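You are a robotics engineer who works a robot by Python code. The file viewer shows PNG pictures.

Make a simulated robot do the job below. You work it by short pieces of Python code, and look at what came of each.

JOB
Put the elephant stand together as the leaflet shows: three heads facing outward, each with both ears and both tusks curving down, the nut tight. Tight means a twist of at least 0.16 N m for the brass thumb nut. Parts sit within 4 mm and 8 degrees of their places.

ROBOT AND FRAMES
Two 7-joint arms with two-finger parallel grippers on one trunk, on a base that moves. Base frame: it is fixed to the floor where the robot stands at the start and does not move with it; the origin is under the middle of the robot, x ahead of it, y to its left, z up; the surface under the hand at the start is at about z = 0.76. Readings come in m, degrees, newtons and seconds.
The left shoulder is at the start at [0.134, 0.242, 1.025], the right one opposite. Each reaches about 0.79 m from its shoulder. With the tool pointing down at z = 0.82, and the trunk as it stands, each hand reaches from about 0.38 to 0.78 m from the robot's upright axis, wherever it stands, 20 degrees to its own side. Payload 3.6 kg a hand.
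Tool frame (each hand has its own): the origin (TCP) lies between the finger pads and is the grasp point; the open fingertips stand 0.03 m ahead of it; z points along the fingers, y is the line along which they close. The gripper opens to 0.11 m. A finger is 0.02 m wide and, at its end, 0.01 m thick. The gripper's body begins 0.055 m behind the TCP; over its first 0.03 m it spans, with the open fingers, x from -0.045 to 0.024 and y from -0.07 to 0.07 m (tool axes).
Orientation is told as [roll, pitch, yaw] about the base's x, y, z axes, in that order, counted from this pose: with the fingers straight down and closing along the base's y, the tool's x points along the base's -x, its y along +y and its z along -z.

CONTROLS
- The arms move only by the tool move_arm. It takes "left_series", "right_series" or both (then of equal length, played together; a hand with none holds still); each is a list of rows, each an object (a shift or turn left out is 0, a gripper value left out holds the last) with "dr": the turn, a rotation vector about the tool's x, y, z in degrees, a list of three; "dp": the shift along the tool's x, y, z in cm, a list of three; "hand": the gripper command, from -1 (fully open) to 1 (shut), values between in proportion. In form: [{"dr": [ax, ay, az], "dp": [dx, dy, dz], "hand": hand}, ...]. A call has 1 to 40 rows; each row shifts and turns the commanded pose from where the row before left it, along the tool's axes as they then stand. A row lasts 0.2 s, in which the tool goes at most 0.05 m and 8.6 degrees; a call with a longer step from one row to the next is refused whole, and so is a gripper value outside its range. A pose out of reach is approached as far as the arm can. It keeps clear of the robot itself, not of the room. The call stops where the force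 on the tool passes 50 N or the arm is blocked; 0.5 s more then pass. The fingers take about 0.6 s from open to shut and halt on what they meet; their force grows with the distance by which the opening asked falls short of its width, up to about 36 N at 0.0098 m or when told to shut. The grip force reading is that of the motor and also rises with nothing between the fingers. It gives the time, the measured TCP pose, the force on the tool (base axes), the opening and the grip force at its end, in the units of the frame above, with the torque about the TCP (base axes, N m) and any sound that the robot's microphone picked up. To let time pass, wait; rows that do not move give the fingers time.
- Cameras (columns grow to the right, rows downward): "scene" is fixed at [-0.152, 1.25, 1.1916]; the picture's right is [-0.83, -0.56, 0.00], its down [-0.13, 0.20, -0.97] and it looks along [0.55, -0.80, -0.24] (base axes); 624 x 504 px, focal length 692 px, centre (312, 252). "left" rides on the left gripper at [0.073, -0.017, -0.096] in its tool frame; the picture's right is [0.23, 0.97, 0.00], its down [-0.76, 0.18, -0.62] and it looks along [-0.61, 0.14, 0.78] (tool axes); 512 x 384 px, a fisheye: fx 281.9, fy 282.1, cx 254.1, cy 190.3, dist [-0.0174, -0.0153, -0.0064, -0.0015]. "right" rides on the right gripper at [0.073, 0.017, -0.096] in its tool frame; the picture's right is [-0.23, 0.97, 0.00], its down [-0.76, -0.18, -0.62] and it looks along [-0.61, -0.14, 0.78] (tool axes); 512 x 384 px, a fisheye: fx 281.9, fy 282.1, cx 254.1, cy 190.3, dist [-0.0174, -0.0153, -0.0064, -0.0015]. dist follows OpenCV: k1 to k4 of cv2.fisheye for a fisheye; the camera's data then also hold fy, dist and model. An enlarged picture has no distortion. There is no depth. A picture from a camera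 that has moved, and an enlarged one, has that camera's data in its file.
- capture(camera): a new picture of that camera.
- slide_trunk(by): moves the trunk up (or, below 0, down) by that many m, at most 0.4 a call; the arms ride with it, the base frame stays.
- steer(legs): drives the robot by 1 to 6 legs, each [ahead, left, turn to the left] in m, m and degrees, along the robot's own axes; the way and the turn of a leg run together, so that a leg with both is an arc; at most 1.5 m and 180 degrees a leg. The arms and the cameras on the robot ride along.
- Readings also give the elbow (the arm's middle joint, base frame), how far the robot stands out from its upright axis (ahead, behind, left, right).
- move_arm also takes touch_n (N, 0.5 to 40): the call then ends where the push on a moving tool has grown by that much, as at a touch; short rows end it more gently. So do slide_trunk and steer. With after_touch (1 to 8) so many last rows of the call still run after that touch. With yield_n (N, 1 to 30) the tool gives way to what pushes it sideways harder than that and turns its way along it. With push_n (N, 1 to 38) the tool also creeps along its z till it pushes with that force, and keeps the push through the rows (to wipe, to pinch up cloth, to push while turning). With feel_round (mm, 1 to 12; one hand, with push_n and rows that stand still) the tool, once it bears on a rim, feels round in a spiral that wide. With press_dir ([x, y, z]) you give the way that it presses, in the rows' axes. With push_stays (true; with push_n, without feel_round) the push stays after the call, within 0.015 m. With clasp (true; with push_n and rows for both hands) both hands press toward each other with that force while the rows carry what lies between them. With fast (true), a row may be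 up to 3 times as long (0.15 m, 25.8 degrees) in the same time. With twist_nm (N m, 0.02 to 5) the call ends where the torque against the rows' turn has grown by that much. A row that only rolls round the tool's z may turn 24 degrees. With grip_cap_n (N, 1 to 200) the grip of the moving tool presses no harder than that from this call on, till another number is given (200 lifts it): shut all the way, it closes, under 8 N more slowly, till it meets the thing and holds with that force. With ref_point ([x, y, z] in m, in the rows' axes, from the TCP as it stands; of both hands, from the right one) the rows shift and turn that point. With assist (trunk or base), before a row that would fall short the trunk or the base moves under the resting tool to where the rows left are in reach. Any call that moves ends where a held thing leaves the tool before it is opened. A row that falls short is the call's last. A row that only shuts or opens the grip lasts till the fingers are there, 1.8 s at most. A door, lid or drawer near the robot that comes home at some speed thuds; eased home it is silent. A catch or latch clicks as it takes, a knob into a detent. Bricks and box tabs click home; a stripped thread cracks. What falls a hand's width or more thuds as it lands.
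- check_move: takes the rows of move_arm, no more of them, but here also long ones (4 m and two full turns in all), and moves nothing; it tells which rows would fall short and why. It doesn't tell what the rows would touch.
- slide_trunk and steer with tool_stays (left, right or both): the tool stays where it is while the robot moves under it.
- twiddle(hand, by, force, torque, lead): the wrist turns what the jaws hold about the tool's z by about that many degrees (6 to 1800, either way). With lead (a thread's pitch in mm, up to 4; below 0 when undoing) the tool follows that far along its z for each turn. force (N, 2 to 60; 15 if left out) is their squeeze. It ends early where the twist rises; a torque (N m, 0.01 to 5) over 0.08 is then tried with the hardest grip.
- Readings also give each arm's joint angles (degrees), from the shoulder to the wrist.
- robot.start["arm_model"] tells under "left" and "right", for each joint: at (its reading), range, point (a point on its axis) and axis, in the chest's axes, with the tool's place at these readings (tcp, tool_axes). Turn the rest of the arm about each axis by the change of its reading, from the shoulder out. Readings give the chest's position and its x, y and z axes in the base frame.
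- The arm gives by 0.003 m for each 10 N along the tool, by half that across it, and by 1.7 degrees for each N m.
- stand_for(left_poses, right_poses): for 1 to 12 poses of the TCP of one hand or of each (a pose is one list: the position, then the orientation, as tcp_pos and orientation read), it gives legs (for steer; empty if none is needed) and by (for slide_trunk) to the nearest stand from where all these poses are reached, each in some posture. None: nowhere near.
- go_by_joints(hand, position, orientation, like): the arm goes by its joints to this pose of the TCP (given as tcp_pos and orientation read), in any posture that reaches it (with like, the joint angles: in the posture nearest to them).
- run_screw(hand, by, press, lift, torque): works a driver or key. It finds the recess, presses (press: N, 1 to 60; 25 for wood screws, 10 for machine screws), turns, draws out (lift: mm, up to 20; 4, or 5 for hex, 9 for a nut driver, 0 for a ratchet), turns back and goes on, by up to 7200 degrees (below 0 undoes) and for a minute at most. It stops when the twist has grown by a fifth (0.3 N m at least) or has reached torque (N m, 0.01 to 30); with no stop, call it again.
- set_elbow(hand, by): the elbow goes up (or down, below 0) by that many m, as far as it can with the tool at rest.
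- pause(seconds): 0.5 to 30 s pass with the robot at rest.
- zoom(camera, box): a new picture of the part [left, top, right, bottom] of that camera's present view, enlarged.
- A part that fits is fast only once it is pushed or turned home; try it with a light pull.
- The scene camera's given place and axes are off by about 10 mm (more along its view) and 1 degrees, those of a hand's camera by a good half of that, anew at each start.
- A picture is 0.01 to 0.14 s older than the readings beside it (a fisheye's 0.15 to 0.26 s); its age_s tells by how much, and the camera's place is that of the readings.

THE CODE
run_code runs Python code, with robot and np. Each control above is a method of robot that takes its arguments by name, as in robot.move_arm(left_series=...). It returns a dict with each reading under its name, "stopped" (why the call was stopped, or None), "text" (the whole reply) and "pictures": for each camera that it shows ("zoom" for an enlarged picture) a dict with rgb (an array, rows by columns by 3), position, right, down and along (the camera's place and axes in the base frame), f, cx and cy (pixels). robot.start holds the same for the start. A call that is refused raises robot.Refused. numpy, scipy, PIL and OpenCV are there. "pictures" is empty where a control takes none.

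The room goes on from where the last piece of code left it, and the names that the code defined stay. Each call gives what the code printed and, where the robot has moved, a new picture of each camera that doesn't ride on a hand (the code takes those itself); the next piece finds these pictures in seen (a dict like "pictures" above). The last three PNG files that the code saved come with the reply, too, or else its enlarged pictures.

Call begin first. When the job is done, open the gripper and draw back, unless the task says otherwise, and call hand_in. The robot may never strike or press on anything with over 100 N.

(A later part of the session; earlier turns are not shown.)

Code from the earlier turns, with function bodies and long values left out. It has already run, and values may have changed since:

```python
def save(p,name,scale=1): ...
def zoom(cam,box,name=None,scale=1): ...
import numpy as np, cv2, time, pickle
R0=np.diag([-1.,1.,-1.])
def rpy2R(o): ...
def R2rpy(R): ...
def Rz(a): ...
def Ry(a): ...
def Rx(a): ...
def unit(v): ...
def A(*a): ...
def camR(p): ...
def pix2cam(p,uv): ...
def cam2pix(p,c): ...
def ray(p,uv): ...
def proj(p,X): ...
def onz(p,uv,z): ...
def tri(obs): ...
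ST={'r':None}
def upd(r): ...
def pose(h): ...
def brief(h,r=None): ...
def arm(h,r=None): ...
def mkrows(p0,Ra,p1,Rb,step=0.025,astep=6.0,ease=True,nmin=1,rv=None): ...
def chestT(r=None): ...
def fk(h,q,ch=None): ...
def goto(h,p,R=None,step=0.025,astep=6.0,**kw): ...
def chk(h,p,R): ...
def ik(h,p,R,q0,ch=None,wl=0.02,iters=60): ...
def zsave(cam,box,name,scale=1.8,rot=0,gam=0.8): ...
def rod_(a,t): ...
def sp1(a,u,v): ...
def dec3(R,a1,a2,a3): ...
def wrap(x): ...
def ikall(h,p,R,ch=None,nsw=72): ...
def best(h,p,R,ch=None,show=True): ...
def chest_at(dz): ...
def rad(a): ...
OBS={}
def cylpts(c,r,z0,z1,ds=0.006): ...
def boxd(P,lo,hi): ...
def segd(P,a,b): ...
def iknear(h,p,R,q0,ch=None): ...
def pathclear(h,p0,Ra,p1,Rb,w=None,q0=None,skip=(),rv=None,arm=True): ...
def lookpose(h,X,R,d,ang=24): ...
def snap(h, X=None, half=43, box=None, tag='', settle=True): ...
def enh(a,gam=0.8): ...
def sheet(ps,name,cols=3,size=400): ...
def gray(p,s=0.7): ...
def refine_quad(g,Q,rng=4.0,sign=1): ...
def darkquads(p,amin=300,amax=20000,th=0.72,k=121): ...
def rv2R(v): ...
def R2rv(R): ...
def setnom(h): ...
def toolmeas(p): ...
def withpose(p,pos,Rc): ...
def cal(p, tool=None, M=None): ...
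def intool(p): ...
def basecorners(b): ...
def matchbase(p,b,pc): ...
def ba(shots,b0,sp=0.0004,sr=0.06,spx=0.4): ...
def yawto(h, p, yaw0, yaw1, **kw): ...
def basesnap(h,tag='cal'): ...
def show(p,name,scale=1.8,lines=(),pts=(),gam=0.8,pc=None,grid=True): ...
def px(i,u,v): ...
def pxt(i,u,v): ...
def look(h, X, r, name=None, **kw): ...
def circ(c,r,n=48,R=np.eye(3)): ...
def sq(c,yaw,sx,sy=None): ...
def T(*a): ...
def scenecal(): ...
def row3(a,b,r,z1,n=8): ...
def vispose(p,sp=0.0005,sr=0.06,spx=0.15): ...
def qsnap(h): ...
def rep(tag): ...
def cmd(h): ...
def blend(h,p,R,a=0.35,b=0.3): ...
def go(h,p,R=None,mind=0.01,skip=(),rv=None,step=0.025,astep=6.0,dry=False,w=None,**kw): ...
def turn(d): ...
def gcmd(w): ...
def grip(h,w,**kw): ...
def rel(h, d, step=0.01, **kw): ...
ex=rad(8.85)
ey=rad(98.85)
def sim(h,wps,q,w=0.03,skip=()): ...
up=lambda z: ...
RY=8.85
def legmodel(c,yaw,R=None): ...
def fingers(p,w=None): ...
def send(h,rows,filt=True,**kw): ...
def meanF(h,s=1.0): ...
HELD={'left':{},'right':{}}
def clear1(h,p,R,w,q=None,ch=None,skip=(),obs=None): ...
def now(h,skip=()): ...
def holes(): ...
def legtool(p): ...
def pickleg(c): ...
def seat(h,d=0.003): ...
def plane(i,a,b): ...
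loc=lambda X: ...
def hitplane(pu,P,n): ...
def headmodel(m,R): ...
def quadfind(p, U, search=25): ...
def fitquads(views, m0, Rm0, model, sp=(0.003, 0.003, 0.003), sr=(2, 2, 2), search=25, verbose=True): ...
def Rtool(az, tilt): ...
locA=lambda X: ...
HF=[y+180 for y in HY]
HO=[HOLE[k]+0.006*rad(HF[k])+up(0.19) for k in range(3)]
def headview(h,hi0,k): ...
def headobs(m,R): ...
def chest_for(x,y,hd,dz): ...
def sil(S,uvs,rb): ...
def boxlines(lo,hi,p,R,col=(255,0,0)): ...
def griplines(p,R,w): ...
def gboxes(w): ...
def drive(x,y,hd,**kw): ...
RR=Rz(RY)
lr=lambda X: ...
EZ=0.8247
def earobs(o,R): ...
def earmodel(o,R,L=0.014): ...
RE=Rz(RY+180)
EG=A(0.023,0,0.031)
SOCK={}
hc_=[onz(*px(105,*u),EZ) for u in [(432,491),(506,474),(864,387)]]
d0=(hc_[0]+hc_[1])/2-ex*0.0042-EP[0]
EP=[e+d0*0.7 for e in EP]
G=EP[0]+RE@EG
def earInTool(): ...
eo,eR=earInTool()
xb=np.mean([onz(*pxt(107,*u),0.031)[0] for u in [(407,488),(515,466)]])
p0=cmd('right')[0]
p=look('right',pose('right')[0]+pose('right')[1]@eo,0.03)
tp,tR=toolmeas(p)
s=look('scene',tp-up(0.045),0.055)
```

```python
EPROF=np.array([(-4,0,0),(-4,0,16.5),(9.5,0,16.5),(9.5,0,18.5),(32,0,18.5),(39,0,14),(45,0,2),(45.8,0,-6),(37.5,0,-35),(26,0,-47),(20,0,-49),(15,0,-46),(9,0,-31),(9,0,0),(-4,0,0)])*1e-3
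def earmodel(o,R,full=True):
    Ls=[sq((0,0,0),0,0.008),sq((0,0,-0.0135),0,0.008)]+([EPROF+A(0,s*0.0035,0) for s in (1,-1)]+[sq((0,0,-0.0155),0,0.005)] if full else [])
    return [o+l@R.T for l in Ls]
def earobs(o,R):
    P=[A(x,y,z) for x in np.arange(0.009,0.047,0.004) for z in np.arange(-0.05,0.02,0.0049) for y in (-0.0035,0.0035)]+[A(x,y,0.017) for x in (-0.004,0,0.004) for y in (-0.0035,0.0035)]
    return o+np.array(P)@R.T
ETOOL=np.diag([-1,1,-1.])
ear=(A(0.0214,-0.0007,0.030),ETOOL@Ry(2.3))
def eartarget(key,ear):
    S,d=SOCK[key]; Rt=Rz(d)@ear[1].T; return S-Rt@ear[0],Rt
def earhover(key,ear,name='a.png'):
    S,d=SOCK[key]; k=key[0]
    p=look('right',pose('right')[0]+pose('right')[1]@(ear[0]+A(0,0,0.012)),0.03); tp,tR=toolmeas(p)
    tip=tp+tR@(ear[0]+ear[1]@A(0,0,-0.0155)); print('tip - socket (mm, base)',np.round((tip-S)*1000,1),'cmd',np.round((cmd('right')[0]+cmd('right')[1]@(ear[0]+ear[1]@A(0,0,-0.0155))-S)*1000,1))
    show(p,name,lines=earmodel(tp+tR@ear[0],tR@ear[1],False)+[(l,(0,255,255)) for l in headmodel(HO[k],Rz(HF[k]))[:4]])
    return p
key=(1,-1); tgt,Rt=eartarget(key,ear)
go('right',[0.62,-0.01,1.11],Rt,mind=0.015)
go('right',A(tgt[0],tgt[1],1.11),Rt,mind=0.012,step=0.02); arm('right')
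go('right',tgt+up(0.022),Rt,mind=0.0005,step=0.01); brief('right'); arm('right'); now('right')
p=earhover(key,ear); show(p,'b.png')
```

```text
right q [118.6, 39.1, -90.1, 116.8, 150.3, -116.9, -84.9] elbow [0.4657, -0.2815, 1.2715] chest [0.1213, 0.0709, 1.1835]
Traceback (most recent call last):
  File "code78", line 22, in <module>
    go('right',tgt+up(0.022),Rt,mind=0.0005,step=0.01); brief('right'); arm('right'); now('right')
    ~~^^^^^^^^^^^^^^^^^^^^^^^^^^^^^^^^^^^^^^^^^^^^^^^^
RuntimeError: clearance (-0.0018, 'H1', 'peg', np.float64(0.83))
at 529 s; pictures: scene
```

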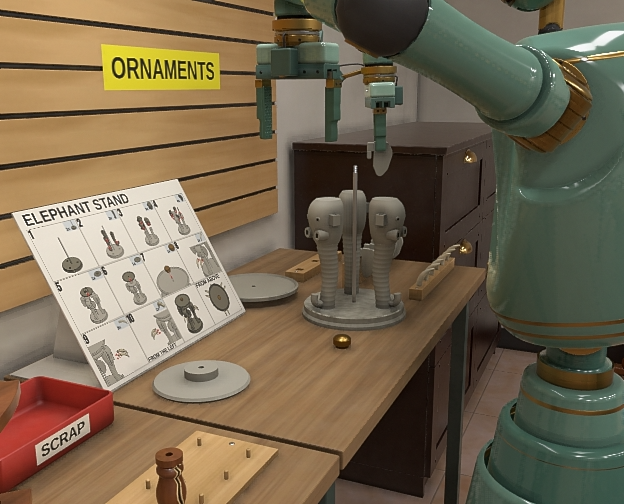

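```python
d=SOCK[key][1]
go('right',tgt+rad(d)*0.003+up(0.06),Rt,mind=0.003,step=0.012,skip=('peg',))
go('right',tgt+rad(d)*0.003+up(0.021),Rt,mind=0.001,step=0.006,skip=('peg',),touch_n=3); brief('right'); arm('right')
p=earhover(key,ear); show(p,'b.png')
```

```text
right pos [ 0.483  -0.0001  1.0256] rpy [-0.1, -2.1, -146.1] F [0.1, -0.3, -0.6] T [0.0, -0.02, -0.01] w 0.0072 g 28.8 stop None
right q [106.1, 40.3, -91.5, 121.9, 134.4, -110.7, -84.7] elbow [0.4766, -0.2841, 1.2104] chest [0.1212, 0.071, 1.1835]
tip - socket (mm, base) [-3.3 -0.6  5. ] cmd [-2.7 -1.2  5.4]
at 533 s; pictures: scene, a.png, b.png
```

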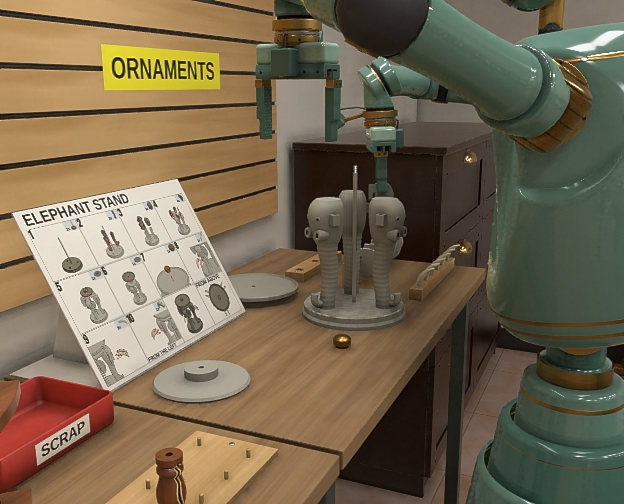

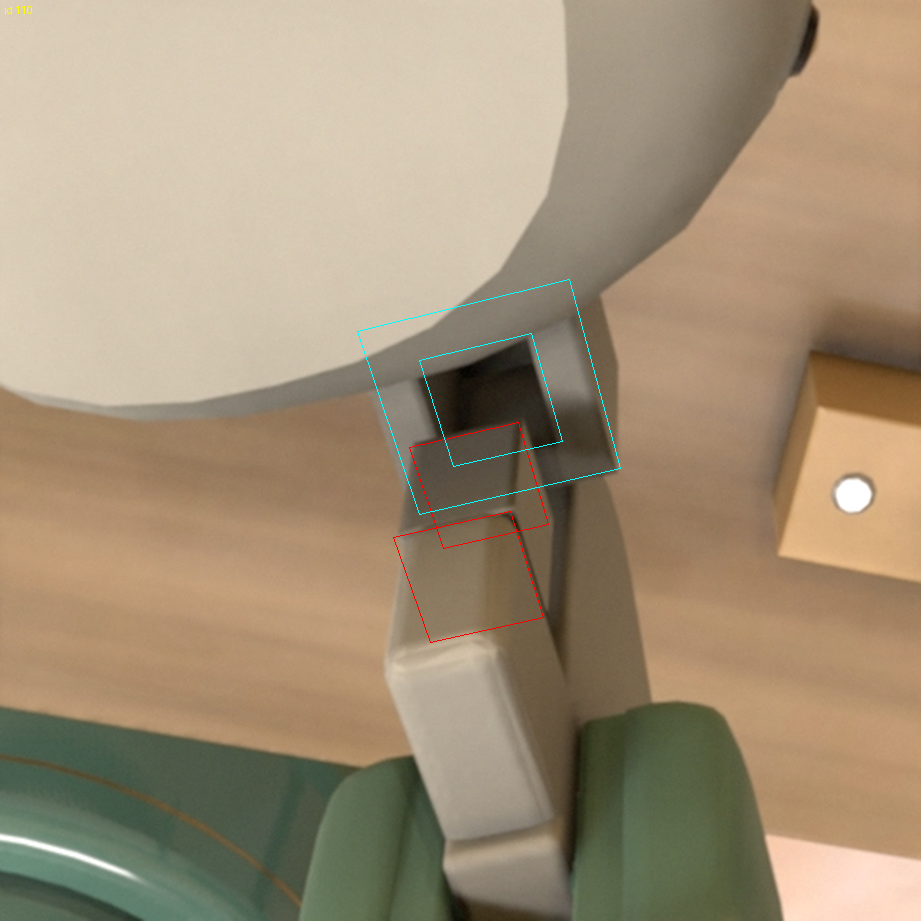

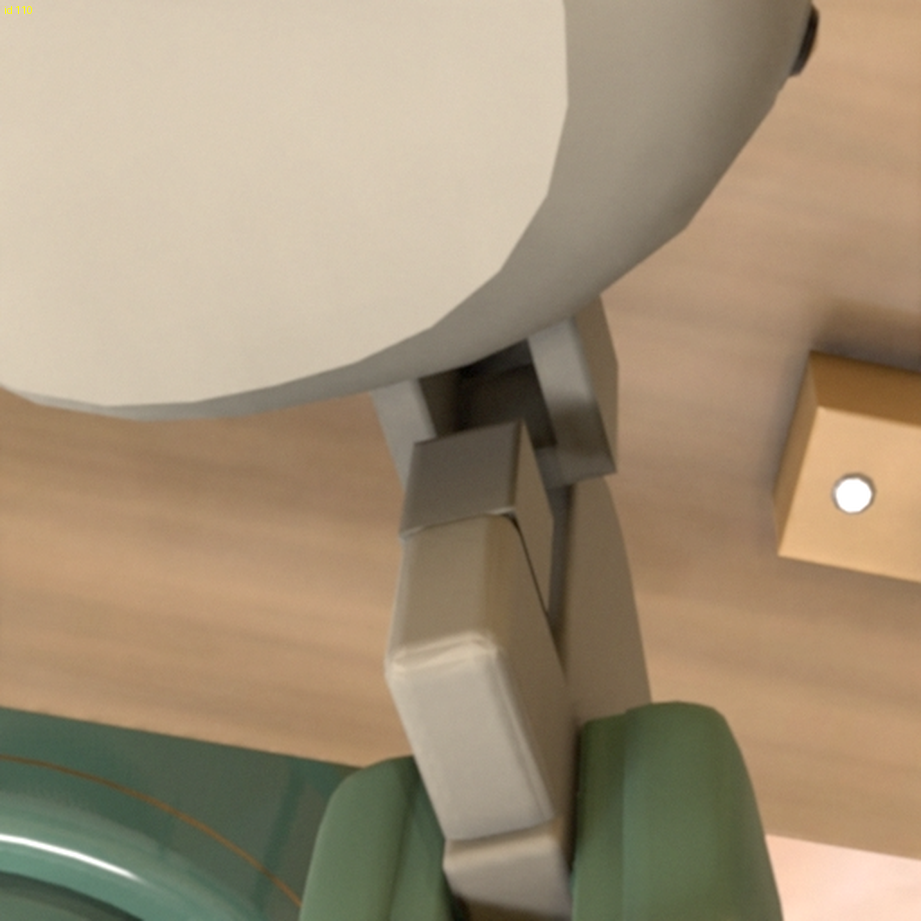

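```python
def earcorr(p,key,ear,sock_uv,peg_uv):
    # socket's outer corner and peg's lower back corner, both on the picture's right side
    S,d=SOCK[key]; Rd=Rz(d)
    c=onz(*px(p['id'],*sock_uv),S[2])+Rd@A(-0.0042,-0.0042,0)
    tp,tR=toolmeas(p); zb=(tp+tR@(ear[0]+ear[1]@A(0,0,-0.0135)))[2]
    g=onz(*px(p['id'],*peg_uv),zb)+Rd@A(0.004,-0.004,0)
    dl=c-g; dl[2]=0; print('shift (ear axes) mm',np.round(dl@Rd*1000,2),'gap',round((zb-0.002-S[2])*1000,1)); return dl
def earinsert(key,dl):
    S,d=SOCK[key]
    rel('right',dl+up(-0.002),step=0.002,filt=False); z0=pose('right')[0][2]
    r=rel('right',up(S[2]+0.030-z0-0.0025),step=0.0015,touch_n=4,filt=False); brief('right'); f=meanF('right',0.5)
    dz=pose('right')[0][2]-0.030-S[2]; print('F',f,'above seat mm',round(dz*1000,1)); return dz
dl=earcorr(p,key,ear,(556,445),(521,421)); dz=earinsert(key,dl)
p=earhover(key,ear)
s=look('scene',SOCK[key][0],0.05); show(s,'b.png',lines=earmodel(SOCK[key][0],Rz(d)))
```

```text
shift (ear axes) mm [-2.85  0.67  0.  ] gap 5.0
touch: stopped in row 16 (right han
right pos [0.486  0.0001 1.006 ] rpy [-0.1, -2.1, -146.1] F [0.1, -0.5, -0.5] T [0.0, 0.0, 0.01] w 0.0072 g 29.1 stop stopped in row 16 (right hand): the force on the tool changed by as much as was asked; the commanded pose now lies on the row's line, as far along as the tool got
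F [ 0.09  0.4  -0.51] above seat mm 1.8
tip - socket (mm, base) [  0.4  -0.2 -14.5] cmd [  0.   -0.2 -14.5]
at 539 s; pictures: scene, a.png, b.png
```

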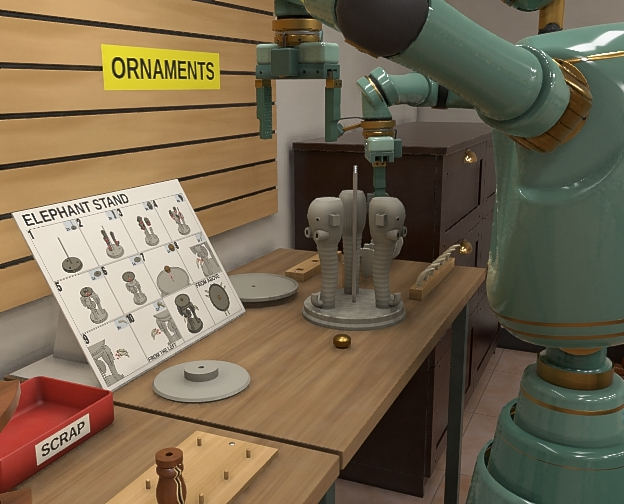

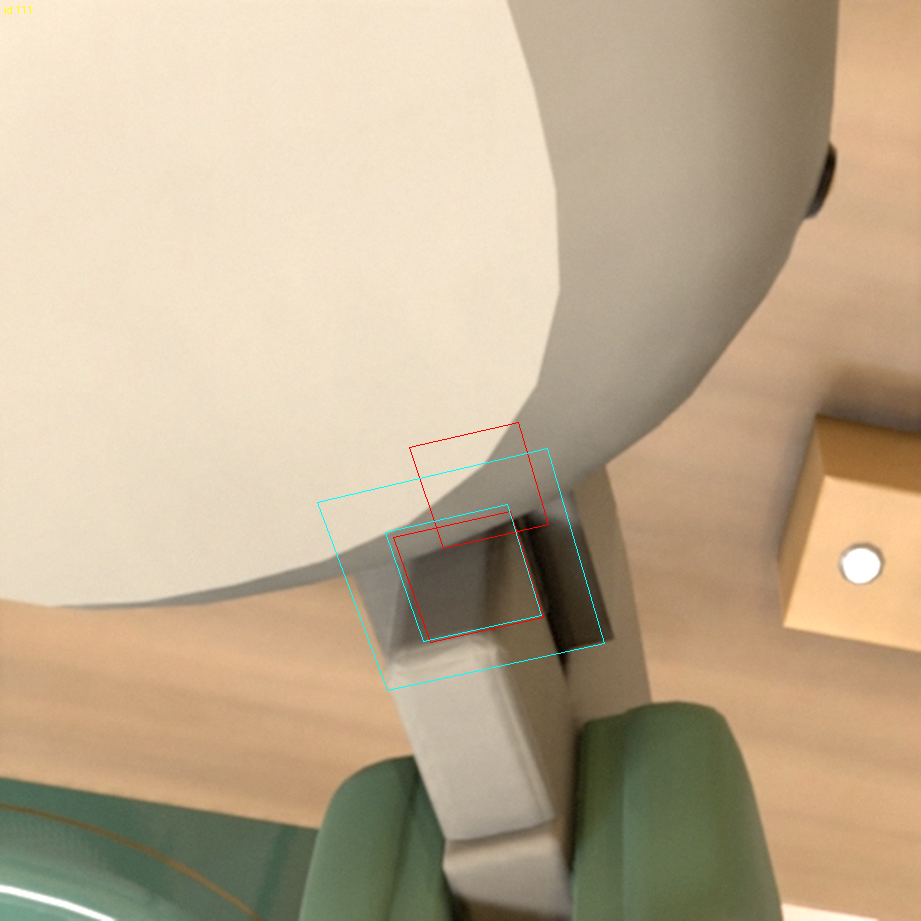

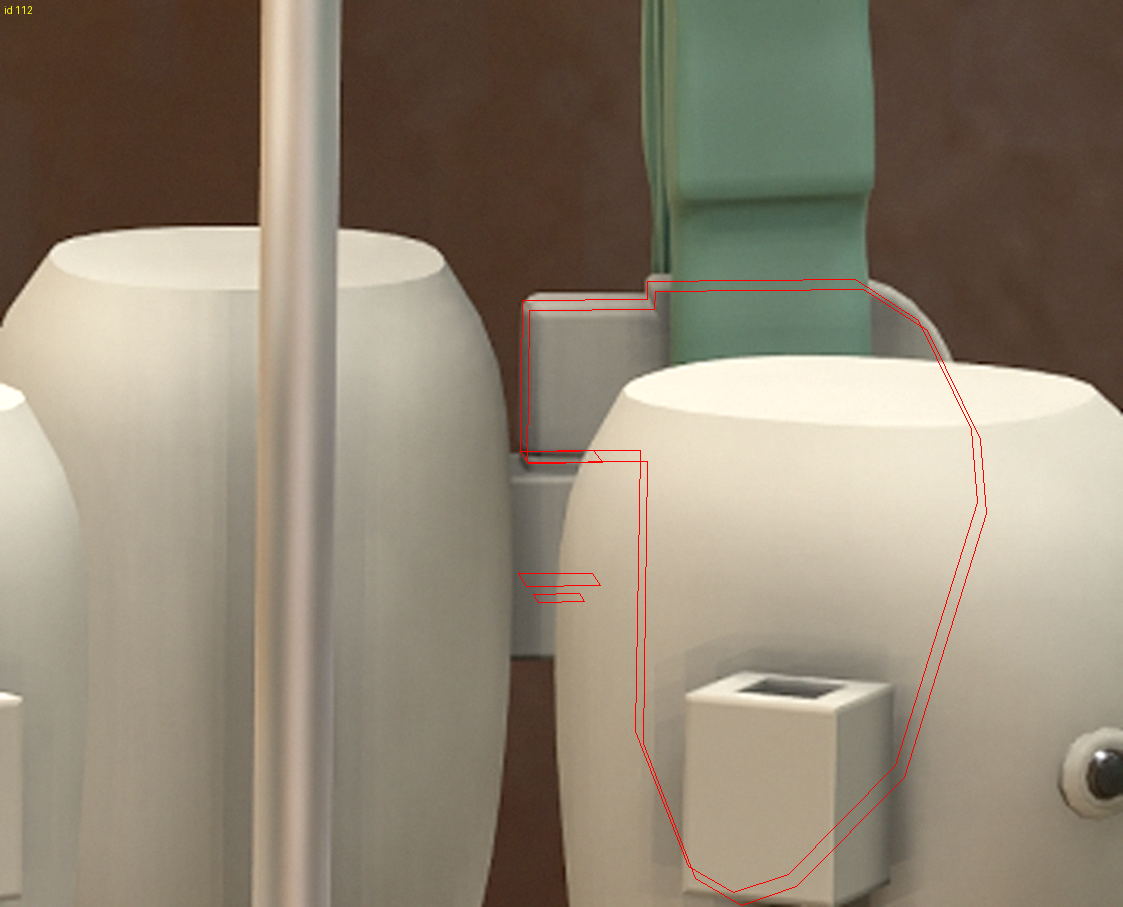

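```python
for i in range(3):
    rel('right',up(-0.0012),step=0.001,filt=False); f=meanF('right',0.5); print(pose('right')[0],f,ST['r']['right_wrist_torque'])
    if f[2]>4: break
s=look('scene',SOCK[key][0],0.03); show(s,'a.png')
rel('right',up(0.0015),step=0.001,filt=False); print(meanF('right',0.5))
grip('right',0.02); HELD['right']={}
rel('right',up(0.035),step=0.006)
OBS['E%d%d'%key]=earobs(SOCK[key][0],Rz(d))
s=look('scene',SOCK[key][0],0.03); show(s,'b.png',lines=earmodel(SOCK[key][0],Rz(d)))
```

```text
[ 0.4861 -0.0003  1.0057] [-1.08  0.23  1.11] [0.01, 0.03, 0.01]
[0.4851 0.0013 1.0053] [-1.38 -0.43  5.47] [0.05, 0.02, 0.0]
[-1.58 -0.06  4.29]
at 547 s; pictures: scene, a.png, b.png
```

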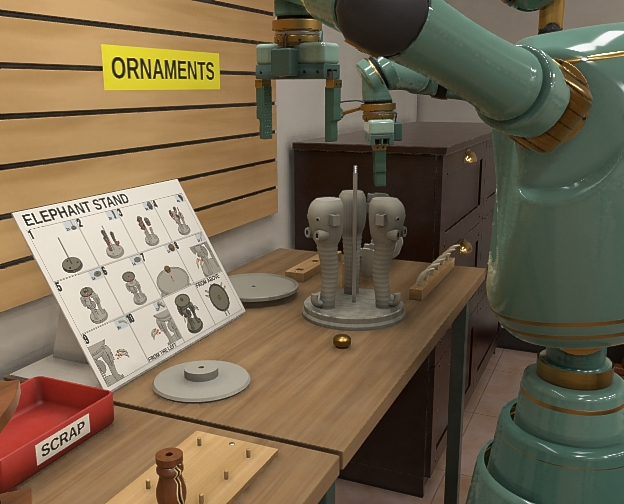

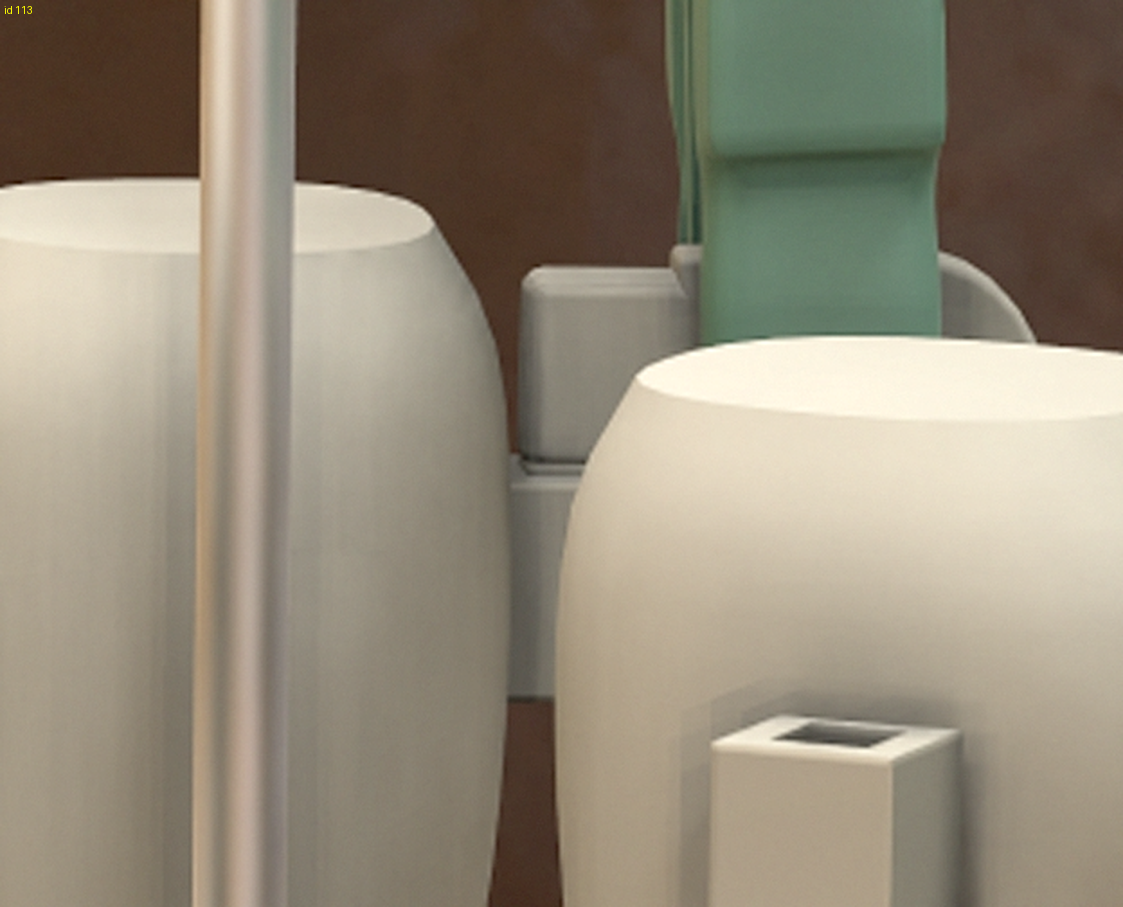

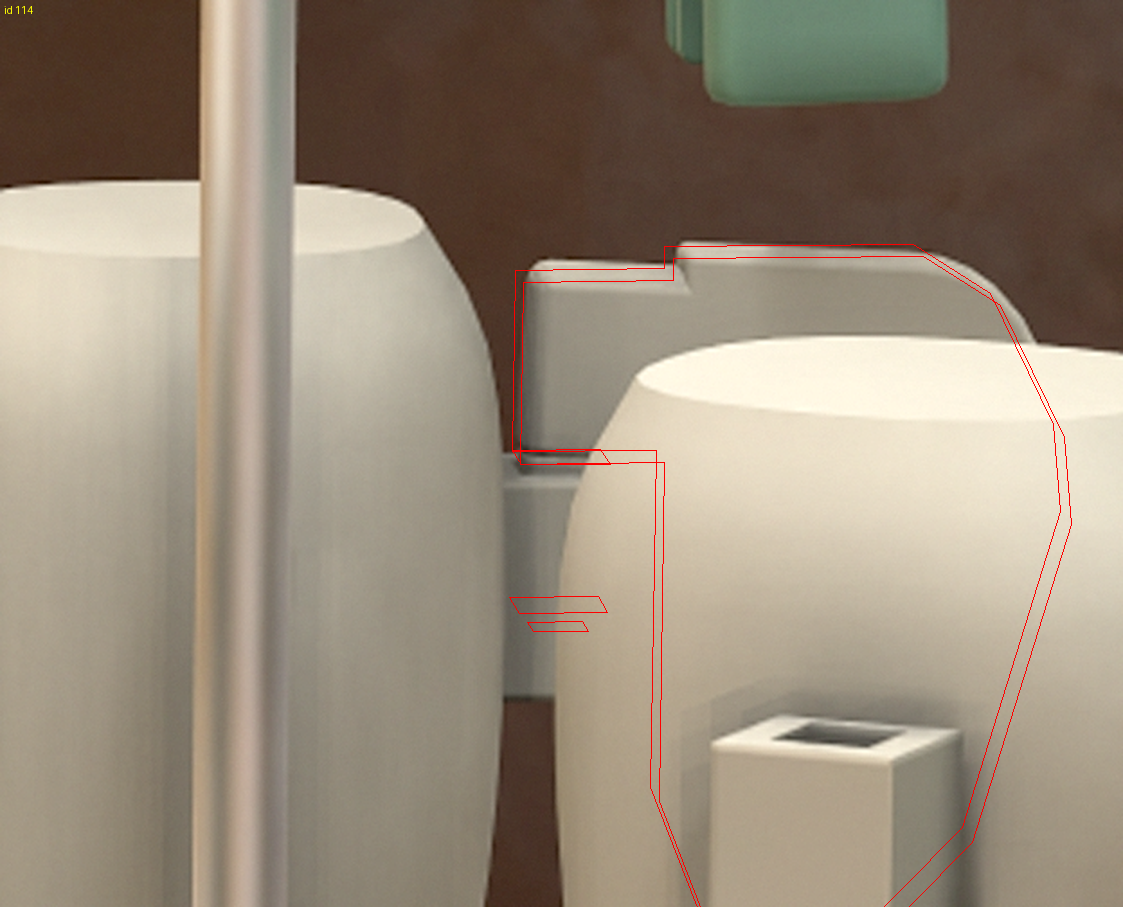

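```python
for k in range(1,6): OBS['e%d'%k]=earobs(EP[k]+up(0.001),RE@Ry(2.3))
YAW={'right':214.2}
def yawof(R): return np.degrees(np.arctan2(-R[1,0],-R[0,0]))
def goyaw(h,p,yaw,R=None,**kw):
    # yaw is unwrapped; the wrist turns that way round
    y0=YAW[h]+wrap(yawof(cmd(h)[1])-YAW[h]); R=Rz(yaw)@R0 if R is None else R
    r=go(h,p,R,rv=turn(yaw-y0),**kw); YAW[h]=yaw; return r
def pickear(k):
    G=EP[k]+RE@EG
    if abs(ST['r']['right_gripper_width']-0.024)>0.003: grip('right',0.024)
    goyaw('right',G+up(0.06),RY+180,mind=0.012)
    go('right',G+up(0.025),RE@R0,mind=0.002,step=0.01)
    go('right',G,RE@R0,mind=0.002,step=0.006,skip=('e%d'%k,),touch_n=4); assert not ST['r']['stopped']
    grip('right',0.0); print('grip',ST['r']['right_gripper_width'],meanF('right',0.5)); assert 0.006<ST['r']['right_gripper_width']<0.0085
    rel('right',up(0.028),step=0.003,touch_n=8); assert not ST['r']['stopped']
    del OBS['e%d'%k]
    rel('right',up(0.06),step=0.012)
    HELD['right']={'held':((-0.025,-0.004,0.01),(0.013,0.004,0.082)),'peg':((0.013,-0.0045,0.01),(0.027,0.0045,0.047))}
def eardown(key):
    tgt,Rt=eartarget(key,ear); d=SOCK[key][1]
    go('right',tgt+rad(d)*0.003+up(0.06),Rt,mind=0.003,step=0.015,skip=('peg',))
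    go('right',tgt+rad(d)*0.003+up(0.021),Rt,mind=0.001,step=0.006,skip=('peg',),touch_n=3); brief('right'); arm('right'); now('right',skip=('peg','held'))
    return earhover(key,ear)
def earrelease(key):
    f=meanF('right',0.5)
    for i in range(3):
        if f[2]>1.0: break
        rel('right',up(-0.0011),step=0.001,filt=False); f=meanF('right',0.5); print(pose('right')[0],f)
    dz=pose('right')[0][2]-0.031-SOCK[key][0][2]; print('above seat mm',round(dz*1000,1)); assert dz<0.0018
    grip('right',0.02); HELD['right']={}
    rel('right',up(0.04),step=0.008)
    OBS['E%d%d'%key]=earobs(SOCK[key][0]+up(0.001),Rz(SOCK[key][1]))
goyaw('right',[0.51,-0.07,1.06],200,mind=0.01)
pickear(1)
key=(1,1); tgt,Rt=eartarget(key,ear)
goyaw('right',[0.62,-0.08,1.09],120,mind=0.01)
goyaw('right',A(tgt[0],tgt[1],1.10)+rad(34.2)*0.01,34.2,Rt,mind=0.012)
p=eardown(key)
```

```text
grip 0.0072 [ 2.83 -0.91 -0.35]
right pos [0.58   0.0646 1.0259] rpy [-0.1, -2.2, 34.1] F [-0.5, 1.4, -1.2] T [-0.01, -0.01, 0.0] w 0.0072 g 29.6 stop None
right q [126.0, 21.2, -121.4, 95.9, 136.1, -79.5, 63.6] elbow [0.4739, -0.1962, 1.31] chest [0.122, 0.0704, 1.1865]
clearance now (0.0181, 'H1', 'f+')
tip - socket (mm, base) [3.4 1.7 5.3] cmd [2.7 1.4 5.5]
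at 572 s; pictures: scene, a.png
```

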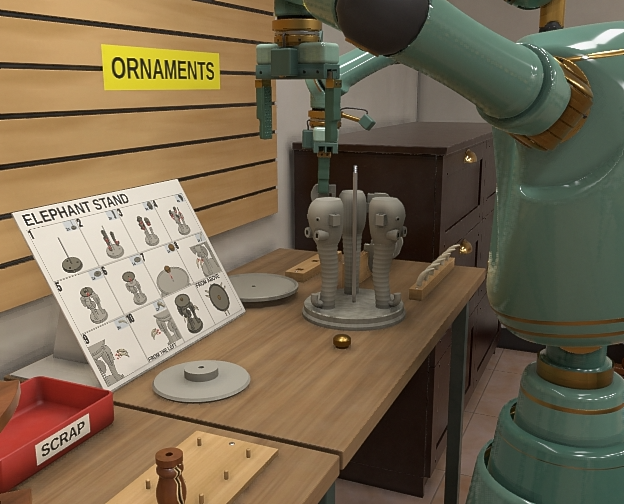

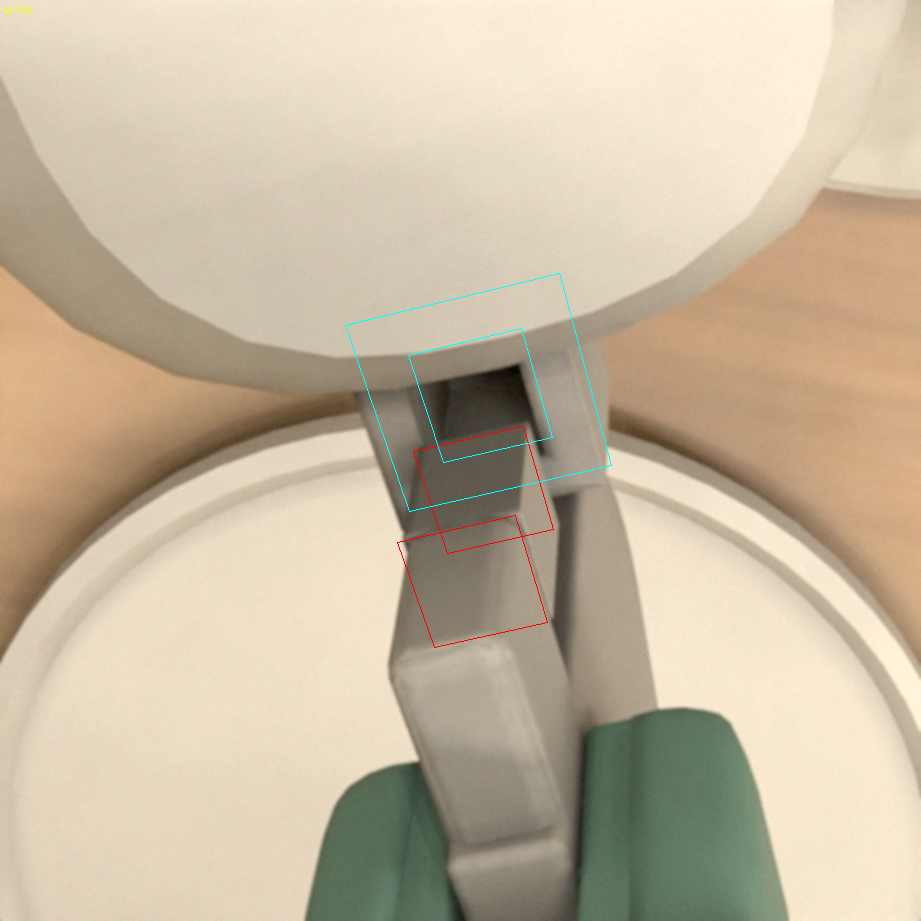

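```python
dl=earcorr(p,key,ear,(548,455),(528,422)); dz=earinsert(key,dl)
assert dz<0.004
earrelease(key)
s=look('scene',SOCK[key][0],0.05); show(s,'b.png',lines=earmodel(SOCK[key][0],Rz(SOCK[key][1])))
goyaw('right',[0.63,-0.03,1.07],100,mind=0.01)
pickear(2)
key=(2,-1); tgt,Rt=eartarget(key,ear)
goyaw('right',[0.64,-0.08,1.09],90,mind=0.01)
goyaw('right',[0.64,0.10,1.11],0,mind=0.01)
goyaw('right',A(tgt[0],tgt[1],1.11)+rad(-25.8)*0.005,-25.8,Rt,mind=0.012); arm('right')
p=eardown(key)
```

```text
shift (ear axes) mm [-2.35 -0.62  0.  ] gap 5.3
touch: stopped in row 17 (right han
right pos [0.5783 0.064  1.006 ] rpy [-0.1, -2.2, 34.1] F [0.6, 0.4, -0.4] T [0.02, -0.01, -0.01] w 0.0072 g 29.5 stop stopped in row 17 (right hand): the force on the tool changed by as much as was asked; the commanded pose now lies on the row's line, as far along as the tool got
F [ 0.15  0.18 -0.3 ] above seat mm 1.9
[0.5786 0.064  1.0058] [-0.2   0.23  1.02]
above seat mm 0.6
grip 0.0071 [1.28 0.32 0.01]
right q [130.7, 9.8, -114.8, 80.4, 151.9, -95.8, 126.9] elbow [0.4589, -0.1335, 1.3377] chest [0.1229, 0.0711, 1.1841]
right pos [0.5759 0.1293 1.0261] rpy [-0.1, -2.3, -26.0] F [0.5, -0.4, -0.4] T [0.0, -0.02, -0.04] w 0.0074 g 29.8 stop None
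right q [123.0, 10.0, -117.6, 85.6, 139.6, -85.0, 128.1] elbow [0.4808, -0.1294, 1.2978] chest [0.123, 0.0712, 1.1841]
clearance now (0.0178, 'H2', 'f-')
tip - socket (mm, base) [ 3.  -0.6  6.3] cmd [ 2.9 -0.9  5.5]
at 612 s; pictures: scene, b.png, a.png
```

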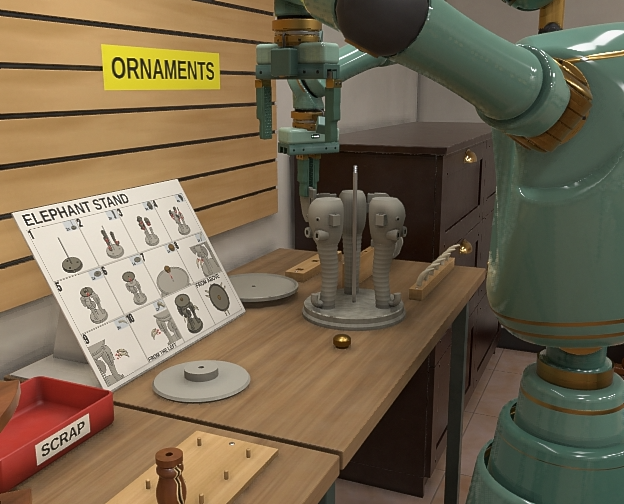

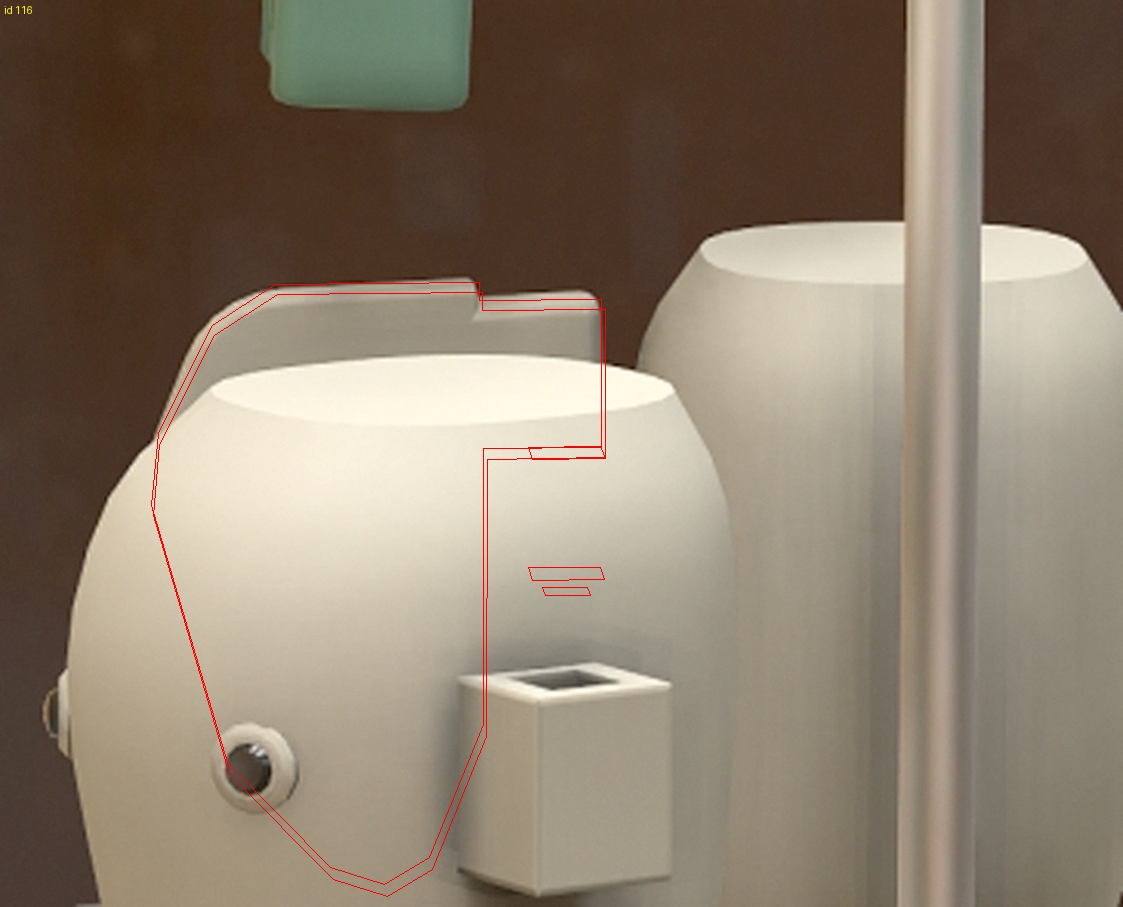

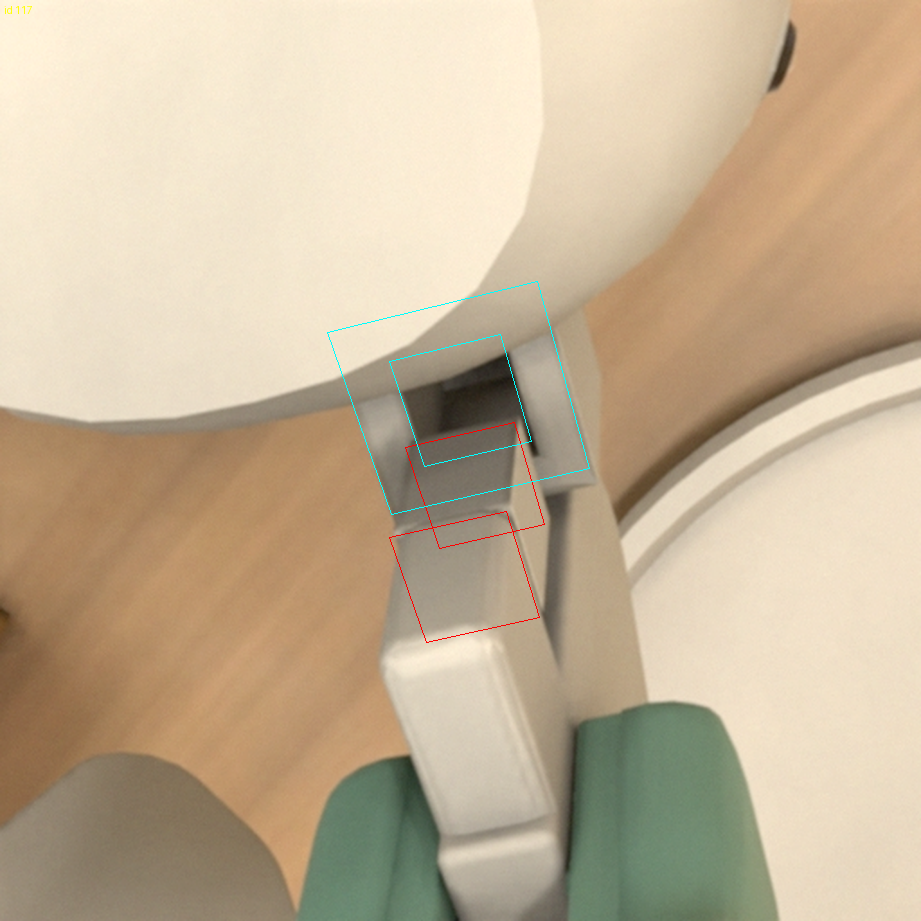

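```python
dl=earcorr(p,key,ear,(539,455),(519,418)); dz=earinsert(key,dl)
assert dz<0.004
earrelease(key)
go('left',[0.40,0.50,1.20],mind=0.02)
goyaw('right',[0.64,0.08,1.08],40,mind=0.01)
goyaw('right',[0.63,-0.10,1.04],130,mind=0.01)
pickear(3)
key=(2,1); tgt,Rt=eartarget(key,ear)
goyaw('right',[0.64,-0.10,1.10],170,mind=0.01)
goyaw('right',[0.60,0.17,1.115],160,mind=0.01); arm('right')
goyaw('right',A(tgt[0],tgt[1],1.11)+rad(154.2)*0.005,154.2,Rt,mind=0.012); arm('right')
p=eardown(key)
s=look('scene',SOCK[key][0],0.05); show(s,'b.png',lines=earmodel(SOCK[key][0],Rz(SOCK[key][1])))
```

```text
shift (ear axes) mm [-1.56 -0.88  0.  ] gap 6.3
touch: stopped in row 17 (right han
right pos [0.5725 0.127  1.0058] rpy [-0.1, -2.3, -26.0] F [0.3, 0.8, 0.3] T [-0.02, 0.02, -0.01] w 0.0074 g 28.5 stop stopped in row 17 (right hand): the force on the tool changed by as much as was asked; the commanded pose now lies on the row's line, as far along as the tool got
F [ 0.2  -0.2   0.63] above seat mm 1.5
above seat mm 0.5
grip 0.007 [1.71 0.94 0.07]
right q [109.9, 3.9, -83.6, 64.1, 141.5, -126.2, -42.1] elbow [0.4883, -0.0938, 1.2452] chest [0.1229, 0.0712, 1.1841]
right q [114.5, 7.6, -86.3, 92.9, 145.9, -114.7, -18.1] elbow [0.4857, -0.1118, 1.2687] chest [0.1227, 0.0713, 1.1842]
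right pos [0.4688 0.1772 1.0262] rpy [0.1, -2.2, 154.4] F [-0.3, 0.4, -0.6] T [0.03, 0.02, 0.01] w 0.0068 g 30.3 stop None
right q [103.1, 8.3, -88.5, 96.8, 132.1, -110.0, -18.5] elbow [0.4981, -0.1134, 1.2041] chest [0.1218, 0.0712, 1.1819]
clearance now (0.0189, 'H2', 'f+')
tip - socket (mm, base) [-3.3  1.4  5.2] cmd [-3.1  1.2  5.6]
at 655 s; pictures: scene, a.png, b.png
```

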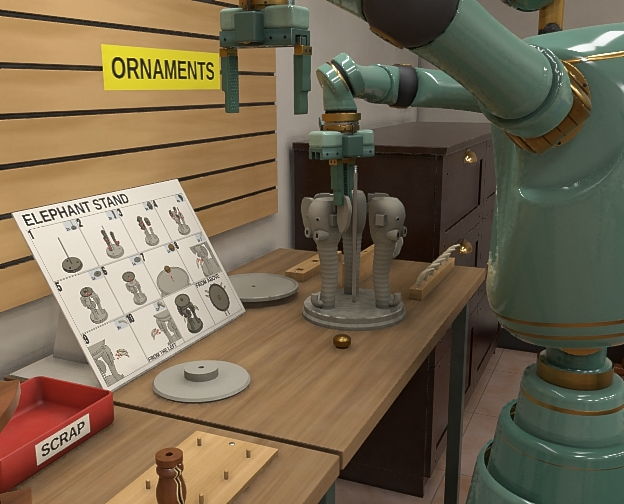

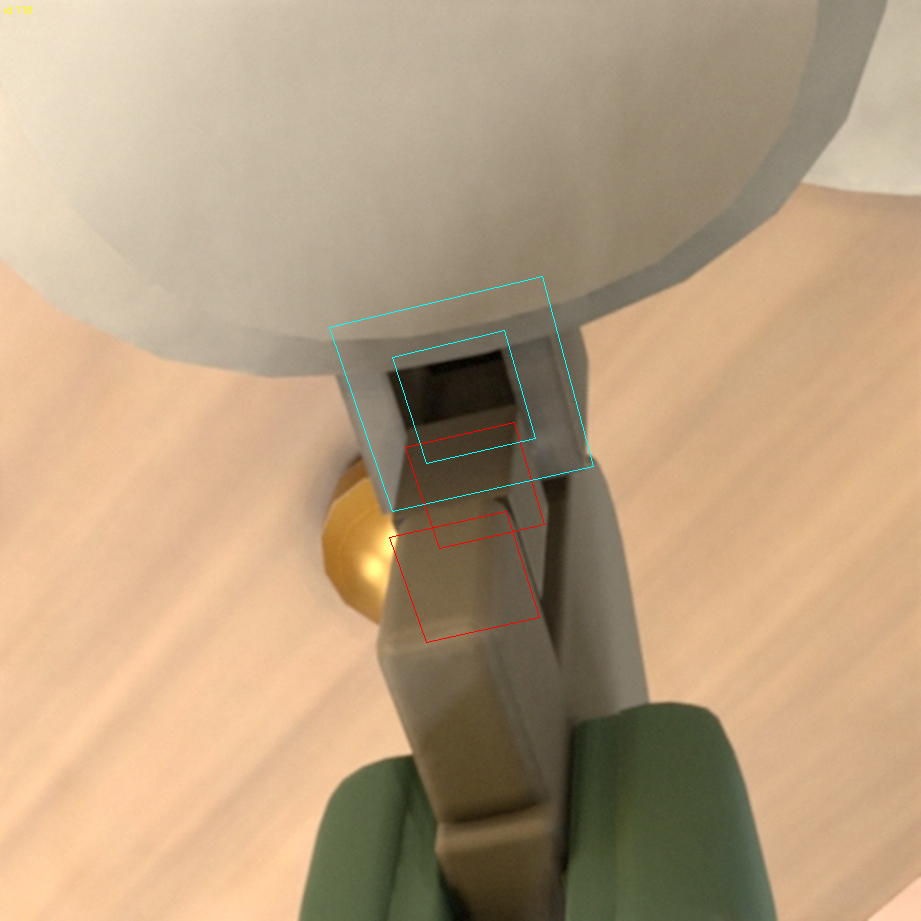

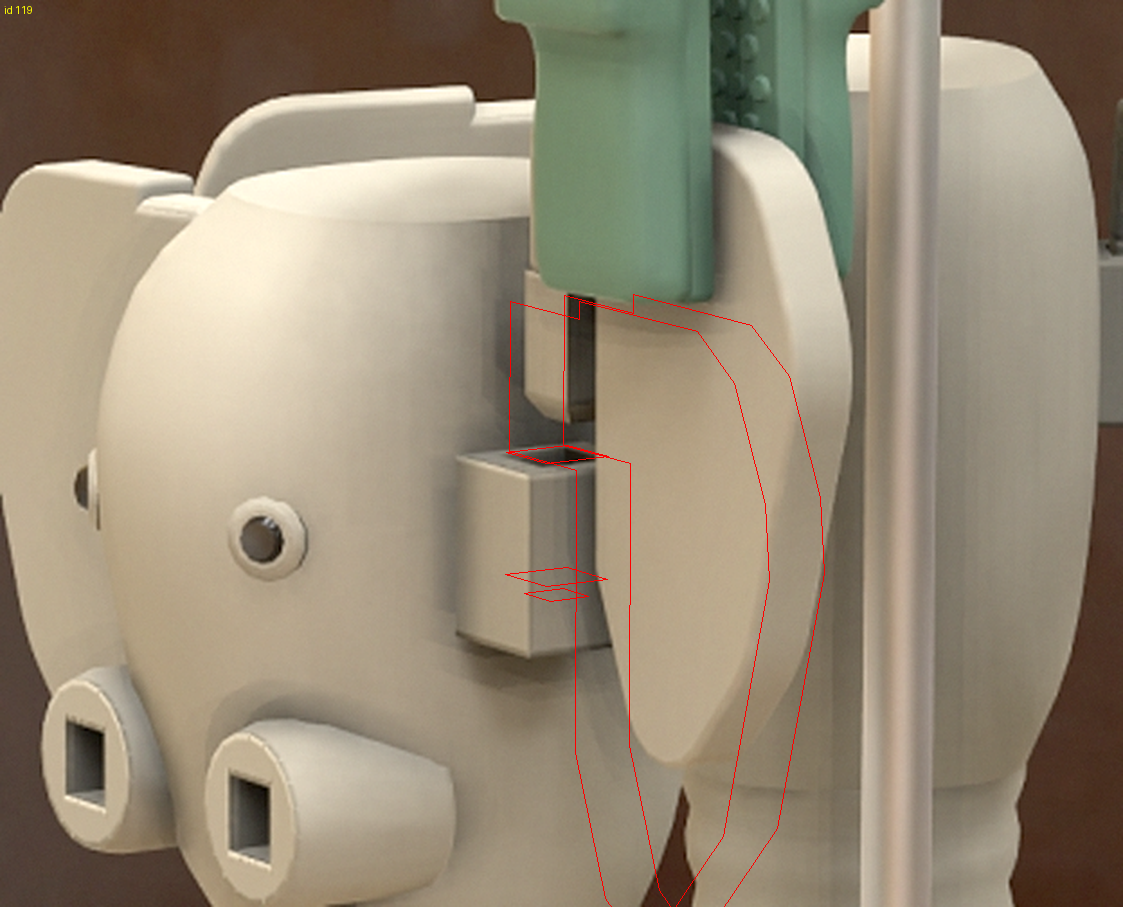

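```python
dl=earcorr(p,key,ear,(528,445),(515,404)); dz=earinsert(key,dl)
assert dz<0.004
earrelease(key)
goyaw('right',[0.48,0.19,1.115],160,mind=0.01)
goyaw('right',[0.61,0.15,1.115],165,mind=0.01)
goyaw('right',[0.63,-0.14,1.04],180,mind=0.01)
pickear(4)
key=(0,-1); tgt,Rt=eartarget(key,ear)
goyaw('right',[0.56,-0.16,1.10],150,mind=0.01)
goyaw('right',[0.42,-0.03,1.11],110,mind=0.01); arm('right')
goyaw('right',A(tgt[0],tgt[1],1.11)+rad(94.2)*0.005,94.2,Rt,mind=0.012); arm('right')
p=eardown(key)
s=look('scene',SOCK[key][0],0.05); show(s,'b.png',lines=earmodel(SOCK[key][0],Rz(SOCK[key][1])))
```

```text
shift (ear axes) mm [-1.92 -1.23  0.  ] gap 5.2
touch: stopped in row 16 (right han
right pos [0.4709 0.1771 1.0056] rpy [0.1, -2.2, 154.4] F [0.3, -0.3, 1.1] T [-0.02, -0.04, 0.04] w 0.0068 g 30.5 stop stopped in row 16 (right hand): the force on the tool changed by as much as was asked; the commanded pose now lies on the row's line, as far along as the tool got
F [-0.11 -0.21  0.98] above seat mm 1.4
[0.4713 0.1774 1.0056] [-0.46 -0.41  1.39]
above seat mm 0.4
grip 0.0066 [-0.82 -0.5   0.02]
right q [121.5, 46.1, -86.2, 133.8, 153.1, -114.3, 28.4] elbow [0.4454, -0.3171, 1.2732] chest [0.122, 0.071, 1.1812]
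right q [120.4, 13.0, -89.6, 109.5, 143.8, -103.7, 46.0] elbow [0.482, -0.1454, 1.2981] chest [0.1201, 0.0715, 1.1865]
right pos [0.4167 0.1423 1.0259] rpy [0.0, -2.3, 94.5] F [-1.3, -0.2, -0.1] T [-0.02, -0.03, 0.03] w 0.0066 g 28.5 stop None
right q [109.2, 13.1, -93.7, 114.0, 128.8, -99.3, 48.1] elbow [0.4984, -0.1402, 1.2393] chest [0.1218, 0.0713, 1.1851]
clearance now (0.0175, 'H0', 'f-')
tip - socket (mm, base) [-0.8  3.   5.6] cmd [-0.5  2.9  5.4]
at 696 s; pictures: scene, a.png, b.png
```

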